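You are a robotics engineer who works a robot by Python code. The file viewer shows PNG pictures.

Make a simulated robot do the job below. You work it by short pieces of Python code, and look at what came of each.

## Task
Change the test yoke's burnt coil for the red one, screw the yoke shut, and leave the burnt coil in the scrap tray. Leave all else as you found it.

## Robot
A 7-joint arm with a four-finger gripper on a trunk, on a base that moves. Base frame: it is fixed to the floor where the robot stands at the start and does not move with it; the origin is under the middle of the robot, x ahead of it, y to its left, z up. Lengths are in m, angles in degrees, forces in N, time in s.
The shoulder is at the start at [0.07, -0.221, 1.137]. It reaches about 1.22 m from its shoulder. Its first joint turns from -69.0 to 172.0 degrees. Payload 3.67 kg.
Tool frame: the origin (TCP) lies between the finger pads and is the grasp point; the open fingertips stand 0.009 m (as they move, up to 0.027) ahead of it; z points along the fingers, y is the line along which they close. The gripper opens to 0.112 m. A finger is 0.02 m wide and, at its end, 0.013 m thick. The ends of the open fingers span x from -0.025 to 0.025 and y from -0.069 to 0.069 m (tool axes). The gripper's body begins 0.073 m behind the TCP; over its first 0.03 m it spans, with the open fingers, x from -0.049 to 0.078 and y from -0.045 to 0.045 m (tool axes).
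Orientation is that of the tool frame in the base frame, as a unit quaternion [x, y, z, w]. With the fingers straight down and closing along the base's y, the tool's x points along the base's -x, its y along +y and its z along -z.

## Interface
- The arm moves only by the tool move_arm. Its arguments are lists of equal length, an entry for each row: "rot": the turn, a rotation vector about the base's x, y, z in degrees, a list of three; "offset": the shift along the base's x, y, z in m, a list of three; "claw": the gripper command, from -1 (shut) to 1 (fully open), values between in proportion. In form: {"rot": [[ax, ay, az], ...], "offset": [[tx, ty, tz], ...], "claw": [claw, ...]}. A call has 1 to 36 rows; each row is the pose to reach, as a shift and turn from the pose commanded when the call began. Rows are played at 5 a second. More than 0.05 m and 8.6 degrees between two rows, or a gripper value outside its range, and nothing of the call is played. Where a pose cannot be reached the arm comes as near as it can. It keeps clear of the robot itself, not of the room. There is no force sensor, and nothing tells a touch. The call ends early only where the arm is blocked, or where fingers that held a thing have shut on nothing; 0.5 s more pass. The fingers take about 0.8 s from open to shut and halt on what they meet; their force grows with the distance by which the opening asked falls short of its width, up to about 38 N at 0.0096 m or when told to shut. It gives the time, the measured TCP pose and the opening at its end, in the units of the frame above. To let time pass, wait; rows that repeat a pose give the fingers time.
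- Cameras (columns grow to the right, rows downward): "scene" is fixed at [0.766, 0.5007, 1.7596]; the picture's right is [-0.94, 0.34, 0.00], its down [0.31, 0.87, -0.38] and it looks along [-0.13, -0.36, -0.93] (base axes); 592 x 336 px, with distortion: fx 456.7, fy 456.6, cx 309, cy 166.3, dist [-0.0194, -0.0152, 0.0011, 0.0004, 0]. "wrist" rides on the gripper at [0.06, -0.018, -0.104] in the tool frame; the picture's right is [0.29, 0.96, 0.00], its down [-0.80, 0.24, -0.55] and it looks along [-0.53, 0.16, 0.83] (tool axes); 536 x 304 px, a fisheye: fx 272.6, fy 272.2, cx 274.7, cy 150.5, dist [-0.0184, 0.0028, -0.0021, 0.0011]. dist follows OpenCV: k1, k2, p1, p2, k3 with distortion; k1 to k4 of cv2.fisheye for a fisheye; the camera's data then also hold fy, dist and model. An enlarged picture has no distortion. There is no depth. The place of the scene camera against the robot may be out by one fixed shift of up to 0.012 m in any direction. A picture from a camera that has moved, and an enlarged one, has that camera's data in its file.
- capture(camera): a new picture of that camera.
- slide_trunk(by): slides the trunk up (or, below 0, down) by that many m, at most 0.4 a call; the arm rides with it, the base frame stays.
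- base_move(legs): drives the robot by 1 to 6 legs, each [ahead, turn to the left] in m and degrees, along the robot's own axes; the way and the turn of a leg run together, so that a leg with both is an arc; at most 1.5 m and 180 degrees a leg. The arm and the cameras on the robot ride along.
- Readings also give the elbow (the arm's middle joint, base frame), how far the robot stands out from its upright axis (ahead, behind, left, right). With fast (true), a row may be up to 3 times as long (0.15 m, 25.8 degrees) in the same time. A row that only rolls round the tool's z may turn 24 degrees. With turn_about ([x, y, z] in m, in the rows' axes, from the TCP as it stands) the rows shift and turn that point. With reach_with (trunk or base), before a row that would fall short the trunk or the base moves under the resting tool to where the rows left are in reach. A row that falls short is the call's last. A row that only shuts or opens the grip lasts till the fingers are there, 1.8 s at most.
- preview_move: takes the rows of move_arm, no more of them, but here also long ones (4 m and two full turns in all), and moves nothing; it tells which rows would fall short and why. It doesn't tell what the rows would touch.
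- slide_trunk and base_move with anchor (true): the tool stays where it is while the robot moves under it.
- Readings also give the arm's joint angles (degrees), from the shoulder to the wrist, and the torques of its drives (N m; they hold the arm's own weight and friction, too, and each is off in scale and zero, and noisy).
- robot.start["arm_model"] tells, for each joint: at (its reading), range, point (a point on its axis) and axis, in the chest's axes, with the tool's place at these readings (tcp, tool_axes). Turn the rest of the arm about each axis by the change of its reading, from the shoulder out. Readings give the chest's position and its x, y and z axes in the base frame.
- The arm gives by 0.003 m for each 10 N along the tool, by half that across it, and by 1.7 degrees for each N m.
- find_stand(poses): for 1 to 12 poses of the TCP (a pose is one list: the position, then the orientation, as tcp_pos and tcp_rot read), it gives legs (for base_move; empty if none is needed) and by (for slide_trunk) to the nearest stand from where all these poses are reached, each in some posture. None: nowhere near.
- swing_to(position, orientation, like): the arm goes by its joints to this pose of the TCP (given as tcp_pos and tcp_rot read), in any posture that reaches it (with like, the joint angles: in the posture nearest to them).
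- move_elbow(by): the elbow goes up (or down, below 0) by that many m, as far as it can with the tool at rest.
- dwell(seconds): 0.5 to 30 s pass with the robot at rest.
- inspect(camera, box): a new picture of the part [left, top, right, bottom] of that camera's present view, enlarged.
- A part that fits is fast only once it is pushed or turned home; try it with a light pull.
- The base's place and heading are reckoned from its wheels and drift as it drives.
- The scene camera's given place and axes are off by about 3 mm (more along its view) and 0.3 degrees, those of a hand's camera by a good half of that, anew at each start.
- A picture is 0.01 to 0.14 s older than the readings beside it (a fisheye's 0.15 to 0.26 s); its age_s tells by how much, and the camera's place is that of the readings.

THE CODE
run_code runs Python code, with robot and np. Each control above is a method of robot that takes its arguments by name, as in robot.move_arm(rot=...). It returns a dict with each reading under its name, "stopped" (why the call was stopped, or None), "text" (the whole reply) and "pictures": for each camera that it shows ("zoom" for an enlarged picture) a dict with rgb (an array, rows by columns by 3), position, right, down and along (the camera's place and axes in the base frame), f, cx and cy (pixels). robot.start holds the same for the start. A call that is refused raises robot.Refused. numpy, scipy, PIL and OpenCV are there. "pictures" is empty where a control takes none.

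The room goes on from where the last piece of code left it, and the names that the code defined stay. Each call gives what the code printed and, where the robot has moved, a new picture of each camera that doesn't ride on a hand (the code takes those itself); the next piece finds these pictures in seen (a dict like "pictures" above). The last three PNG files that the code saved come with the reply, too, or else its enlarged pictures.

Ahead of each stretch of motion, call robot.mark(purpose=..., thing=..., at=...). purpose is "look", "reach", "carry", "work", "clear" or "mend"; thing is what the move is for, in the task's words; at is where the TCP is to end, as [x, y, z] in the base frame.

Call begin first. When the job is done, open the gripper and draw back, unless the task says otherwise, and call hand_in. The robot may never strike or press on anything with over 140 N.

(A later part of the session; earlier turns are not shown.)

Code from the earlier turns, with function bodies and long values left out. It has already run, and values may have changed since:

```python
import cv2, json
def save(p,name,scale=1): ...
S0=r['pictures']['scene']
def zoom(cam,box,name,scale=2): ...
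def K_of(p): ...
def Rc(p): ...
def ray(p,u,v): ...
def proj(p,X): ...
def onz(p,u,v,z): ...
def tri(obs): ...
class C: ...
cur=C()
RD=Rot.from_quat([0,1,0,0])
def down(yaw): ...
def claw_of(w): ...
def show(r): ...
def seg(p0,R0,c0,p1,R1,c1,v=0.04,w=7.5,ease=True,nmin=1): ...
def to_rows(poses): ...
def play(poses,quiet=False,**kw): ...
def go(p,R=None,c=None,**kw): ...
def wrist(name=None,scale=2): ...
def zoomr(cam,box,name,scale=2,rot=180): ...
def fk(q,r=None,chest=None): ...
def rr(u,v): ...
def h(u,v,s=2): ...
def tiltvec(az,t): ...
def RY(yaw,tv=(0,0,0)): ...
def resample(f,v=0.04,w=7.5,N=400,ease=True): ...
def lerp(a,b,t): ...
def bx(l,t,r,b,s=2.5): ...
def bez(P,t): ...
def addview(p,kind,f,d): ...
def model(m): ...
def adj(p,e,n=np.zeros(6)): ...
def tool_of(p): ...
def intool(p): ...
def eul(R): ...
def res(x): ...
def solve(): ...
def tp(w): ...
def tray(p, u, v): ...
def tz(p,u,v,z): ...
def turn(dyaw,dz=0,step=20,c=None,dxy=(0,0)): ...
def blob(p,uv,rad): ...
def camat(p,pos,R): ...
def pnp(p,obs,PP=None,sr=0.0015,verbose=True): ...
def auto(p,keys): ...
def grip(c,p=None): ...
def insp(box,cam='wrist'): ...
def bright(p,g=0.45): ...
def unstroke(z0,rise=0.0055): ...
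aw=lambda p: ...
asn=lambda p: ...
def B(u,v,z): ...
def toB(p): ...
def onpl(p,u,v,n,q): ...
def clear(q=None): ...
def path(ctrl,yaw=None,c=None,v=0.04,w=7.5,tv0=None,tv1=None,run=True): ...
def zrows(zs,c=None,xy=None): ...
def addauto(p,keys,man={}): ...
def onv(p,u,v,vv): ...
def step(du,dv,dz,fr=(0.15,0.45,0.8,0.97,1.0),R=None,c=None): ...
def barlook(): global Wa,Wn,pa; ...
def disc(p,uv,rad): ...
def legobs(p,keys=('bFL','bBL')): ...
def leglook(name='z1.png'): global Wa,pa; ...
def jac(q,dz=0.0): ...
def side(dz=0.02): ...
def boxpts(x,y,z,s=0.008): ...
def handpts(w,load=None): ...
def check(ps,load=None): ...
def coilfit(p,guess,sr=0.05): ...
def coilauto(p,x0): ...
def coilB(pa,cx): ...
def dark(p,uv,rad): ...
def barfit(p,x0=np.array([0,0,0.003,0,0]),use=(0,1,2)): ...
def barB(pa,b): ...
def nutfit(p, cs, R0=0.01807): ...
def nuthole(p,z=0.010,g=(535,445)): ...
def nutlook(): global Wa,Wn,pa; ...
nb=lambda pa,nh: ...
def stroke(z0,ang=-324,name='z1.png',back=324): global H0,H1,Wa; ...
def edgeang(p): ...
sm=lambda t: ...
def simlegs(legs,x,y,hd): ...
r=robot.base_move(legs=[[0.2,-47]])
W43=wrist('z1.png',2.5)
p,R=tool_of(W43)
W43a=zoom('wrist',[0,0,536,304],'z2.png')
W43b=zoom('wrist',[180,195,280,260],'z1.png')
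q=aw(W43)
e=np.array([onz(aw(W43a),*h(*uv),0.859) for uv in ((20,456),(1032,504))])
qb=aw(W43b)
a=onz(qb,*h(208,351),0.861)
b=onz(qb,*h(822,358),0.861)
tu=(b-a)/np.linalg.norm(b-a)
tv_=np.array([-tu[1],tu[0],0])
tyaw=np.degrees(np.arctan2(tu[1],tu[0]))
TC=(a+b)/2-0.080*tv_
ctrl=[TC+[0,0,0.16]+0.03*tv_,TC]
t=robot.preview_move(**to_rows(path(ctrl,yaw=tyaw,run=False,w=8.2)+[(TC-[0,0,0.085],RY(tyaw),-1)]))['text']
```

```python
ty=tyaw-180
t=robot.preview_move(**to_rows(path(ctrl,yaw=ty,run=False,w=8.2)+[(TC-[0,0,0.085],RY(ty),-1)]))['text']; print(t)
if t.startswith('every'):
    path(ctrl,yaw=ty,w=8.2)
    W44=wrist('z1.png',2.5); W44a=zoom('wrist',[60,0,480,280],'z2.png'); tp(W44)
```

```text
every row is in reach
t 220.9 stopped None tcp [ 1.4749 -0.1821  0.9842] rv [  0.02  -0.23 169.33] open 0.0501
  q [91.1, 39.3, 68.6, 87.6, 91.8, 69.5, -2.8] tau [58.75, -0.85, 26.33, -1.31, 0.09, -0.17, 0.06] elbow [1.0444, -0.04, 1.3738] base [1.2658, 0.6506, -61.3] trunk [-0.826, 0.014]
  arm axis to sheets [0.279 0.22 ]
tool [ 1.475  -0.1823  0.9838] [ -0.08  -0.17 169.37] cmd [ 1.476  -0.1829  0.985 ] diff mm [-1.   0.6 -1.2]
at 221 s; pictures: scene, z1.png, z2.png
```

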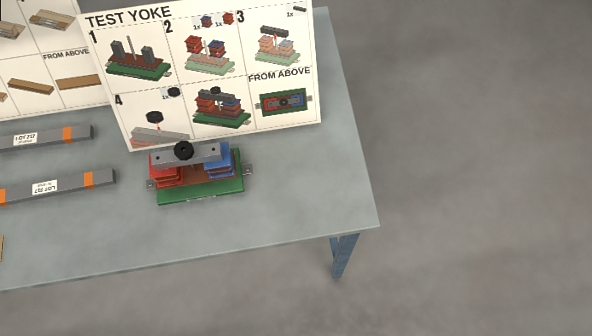

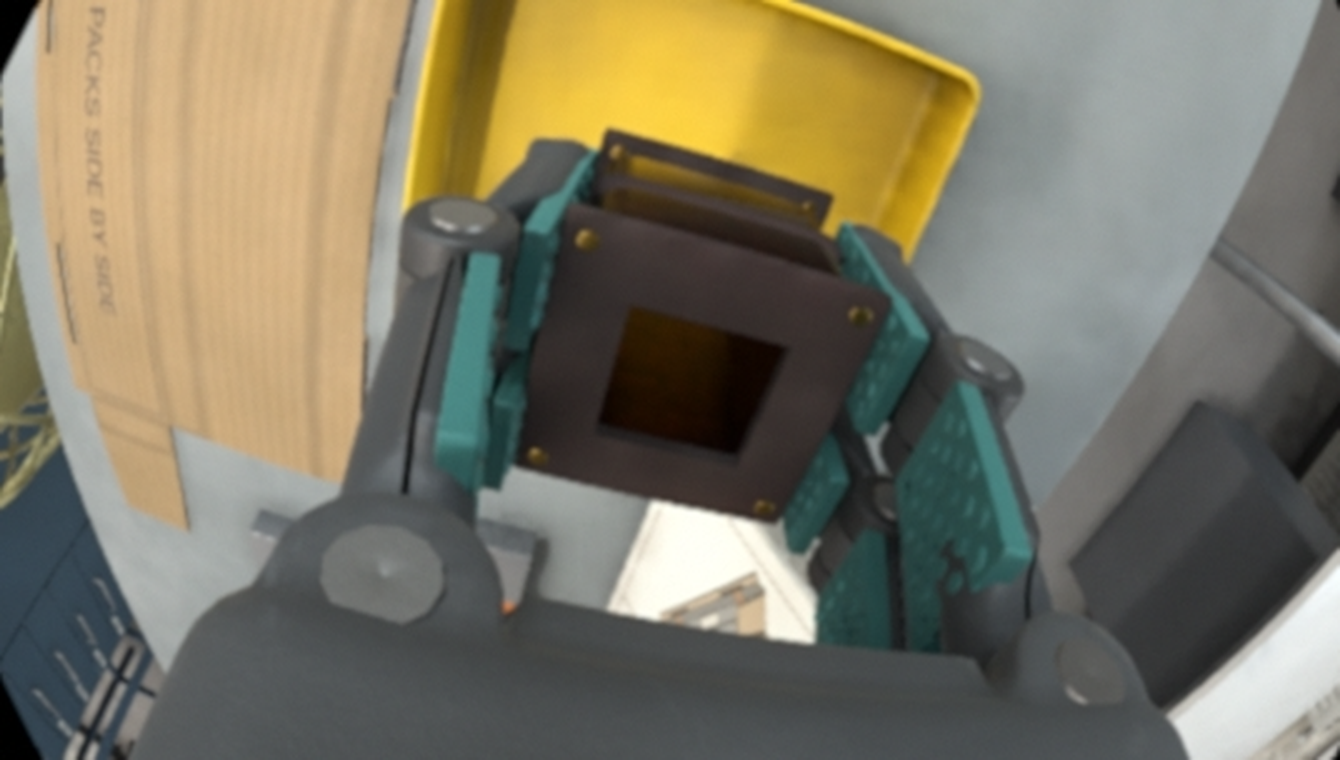

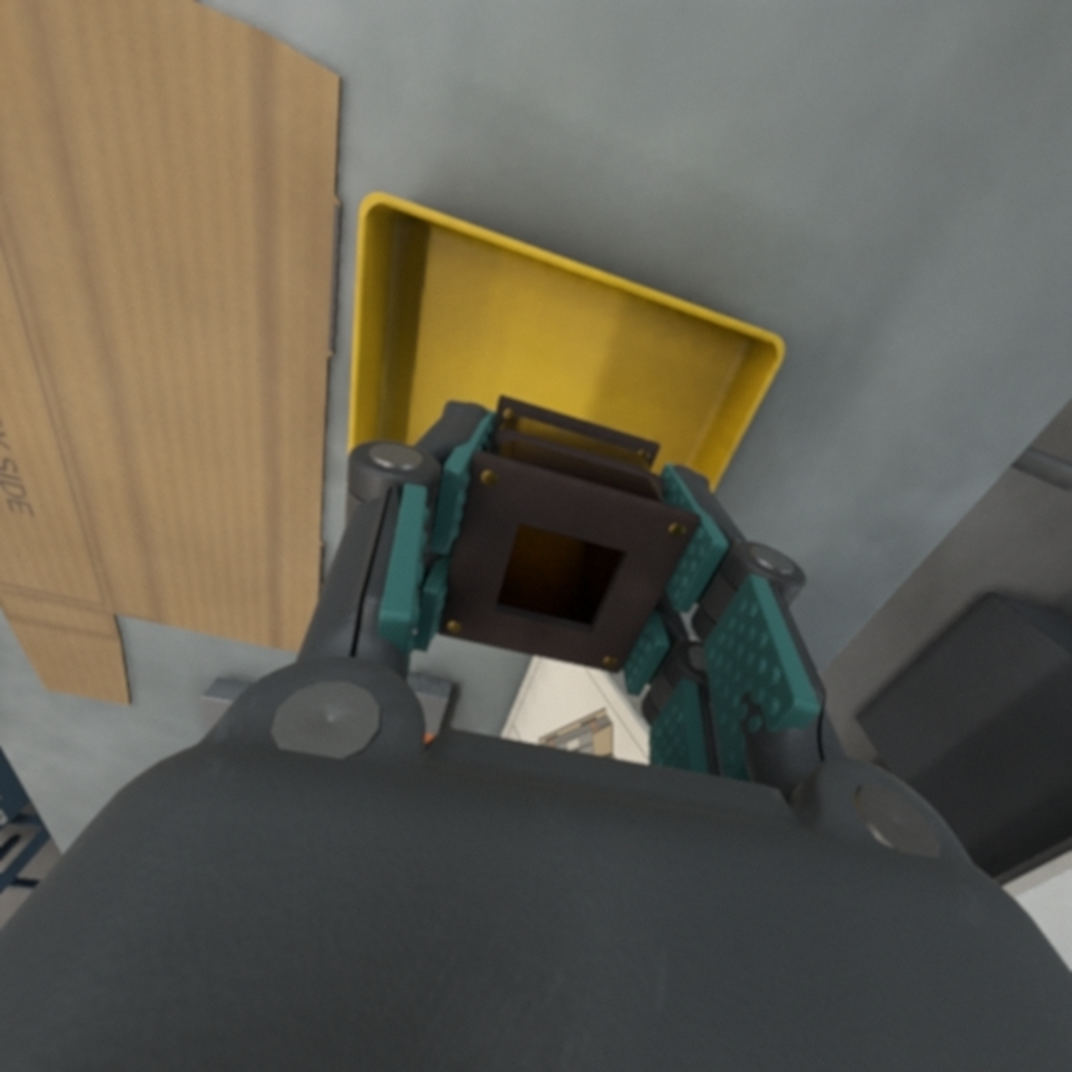

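```python
qa=aw(W44a); c1=onz(qa,*h(360,188),0.896); c2=onz(qa,*h(789,340),0.896); print(toB(c1),toB(c2),'sheet corner',toB(onz(aw(W44),*h(655,497,2.5),0.863)))
cen=(c1+c2)/2-0.064*tu; print('centre - cmd',(cen-cur.p)[:2])
if np.linalg.norm((cen-cur.p)[:2])<0.015:
    zrows([0.975,0.953,0.928,0.912,0.905,0.902,0.9003])
    W45=wrist('z1.png',2); tp(W45); side()
```

```text
[ 0.7088 -0.0775  0.896 ] [ 0.7076 -0.2356  0.896 ] sheet corner [ 0.4931 -0.1899  0.863 ]
centre - cmd [-0.0001  0.0074]
t 222.5 stopped None tcp [ 1.4752 -0.1809  0.904 ] rv [ -0.09  -0.24 169.33] open 0.0501
  q [86.1, 36.9, 66.5, 83.3, 89.9, 64.2, -3.5] tau [51.0, -1.3, 20.57, 0.41, 0.27, -0.79, 0.08] elbow [1.069, -0.0414, 1.3368] base [1.2658, 0.6506, -61.3] trunk [-0.826, 0.014]
tool [ 1.4755 -0.1837  0.9048] [ -0.07  -0.24 169.31] cmd [ 1.476  -0.1829  0.9003] diff mm [-0.5 -0.8  4.5]
side force on tool (u,v) [-2.7 -0.7]
at 223 s; pictures: scene, z1.png
```

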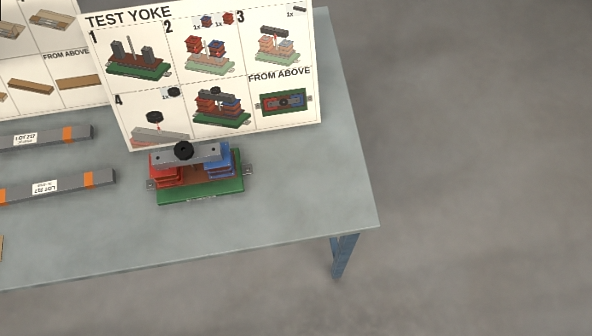

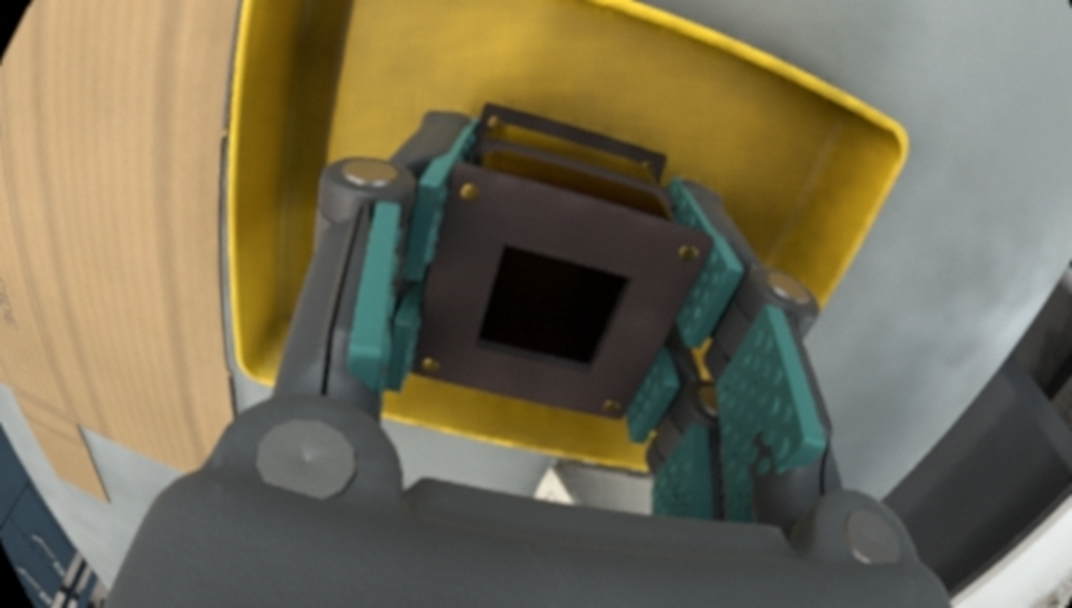

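```python
END=np.array([cur.p[0],cur.p[1],1.15])+0.05*tv_+0.03*tu
robot.mark(purpose='clear',thing='burnt coil',at=END.tolist())
grip(claw_of(0.074),[cur.p[0],cur.p[1],0.904])
path([cur.p+[0,0,0.12],cur.p+[0,0,0.19],END],c=1.0)
W46=wrist('z1.png',2); Z46=zoom('scene',[140,135,260,210],'z2.png')
S46=robot.capture(camera='scene')['pictures']['scene']
for nm,(l,t,r_,b) in dict(sheet=(90,10,320,130),left=(0,0,115,270)).items():
    g=lambda p:p['rgb'][t:b,l:r_].astype(np.float32).mean(2); print(nm,cv2.phaseCorrelate(g(S0),g(S46)))
```

```text
t 225.6 stopped None tcp [ 1.5129 -0.138   1.1491] rv [  0.14  -0.33 169.79] open 0.1102
  q [101.8, 38.5, 72.3, 94.0, 98.5, 79.6, 2.3] tau [54.06, -4.29, 26.36, -1.66, 0.22, -0.05, 0.01] elbow [1.0522, -0.0368, 1.456] base [1.2658, 0.6506, -61.3] trunk [-0.826, 0.014]
  arm axis to sheets [0.361 0.356]
sheet ((0.06804904882812934, -0.12300392057032639), 1.0019772476620143)
left ((0.07434754746441286, -0.11643739112173535), 0.9786702530472366)
at 226 s; pictures: scene, z1.png, z2.png
```

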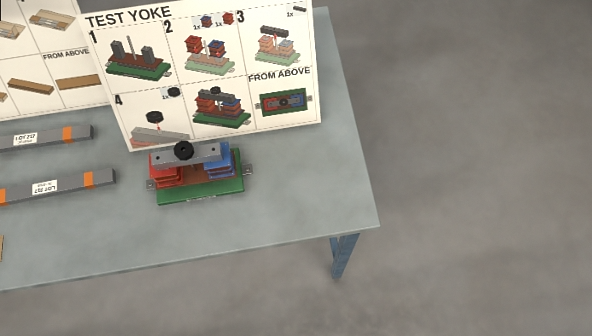

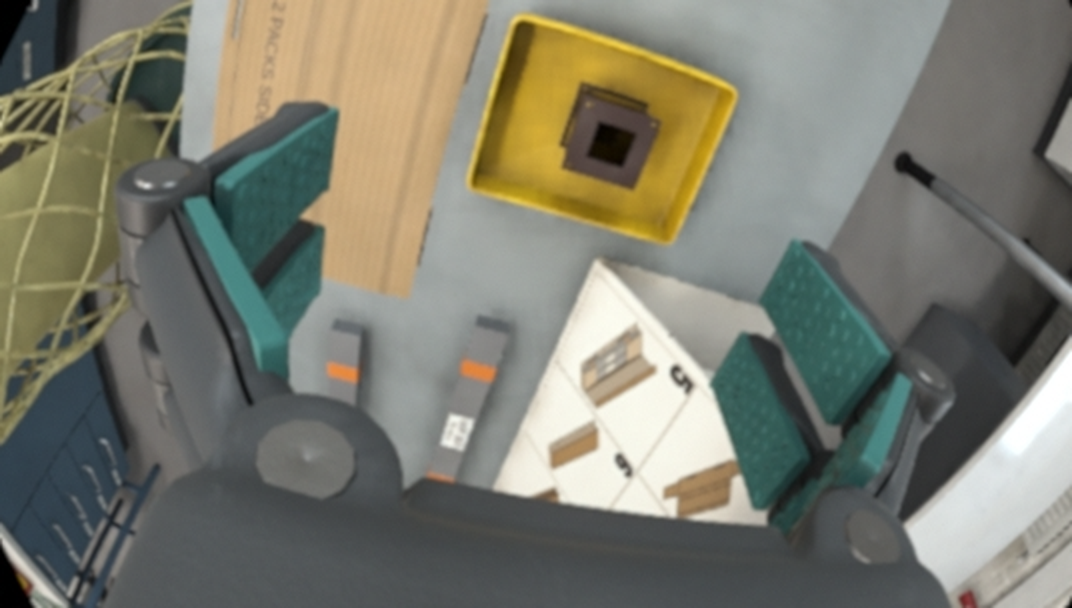

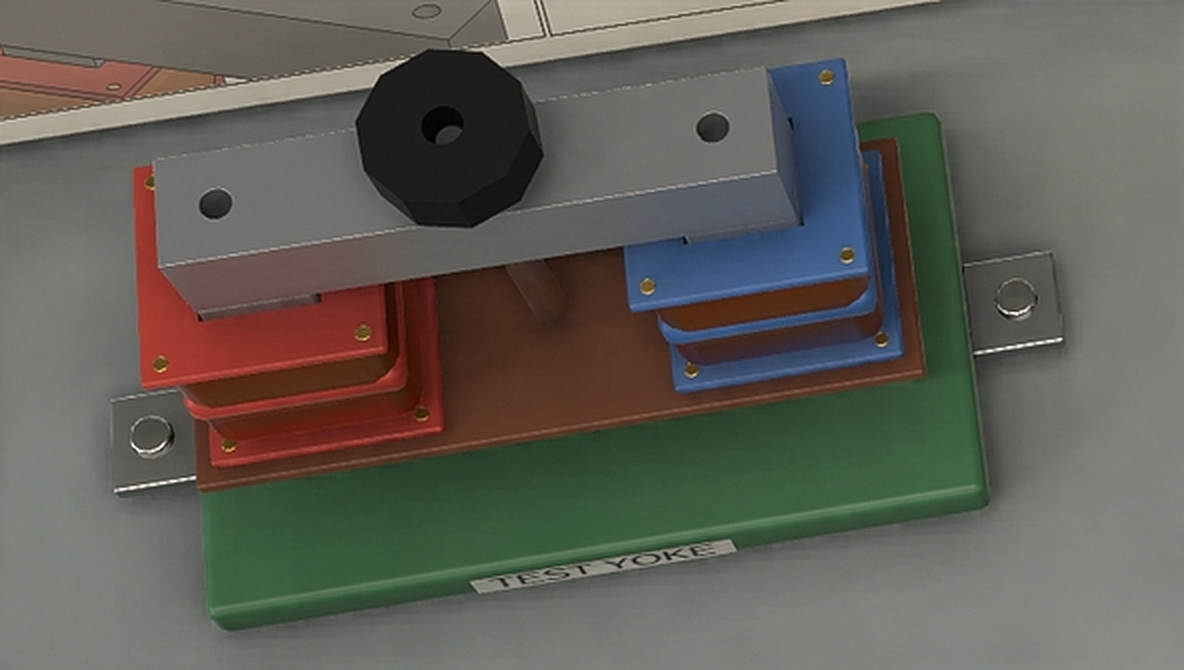

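Request:
hand_in()

```text
Handed in.
```

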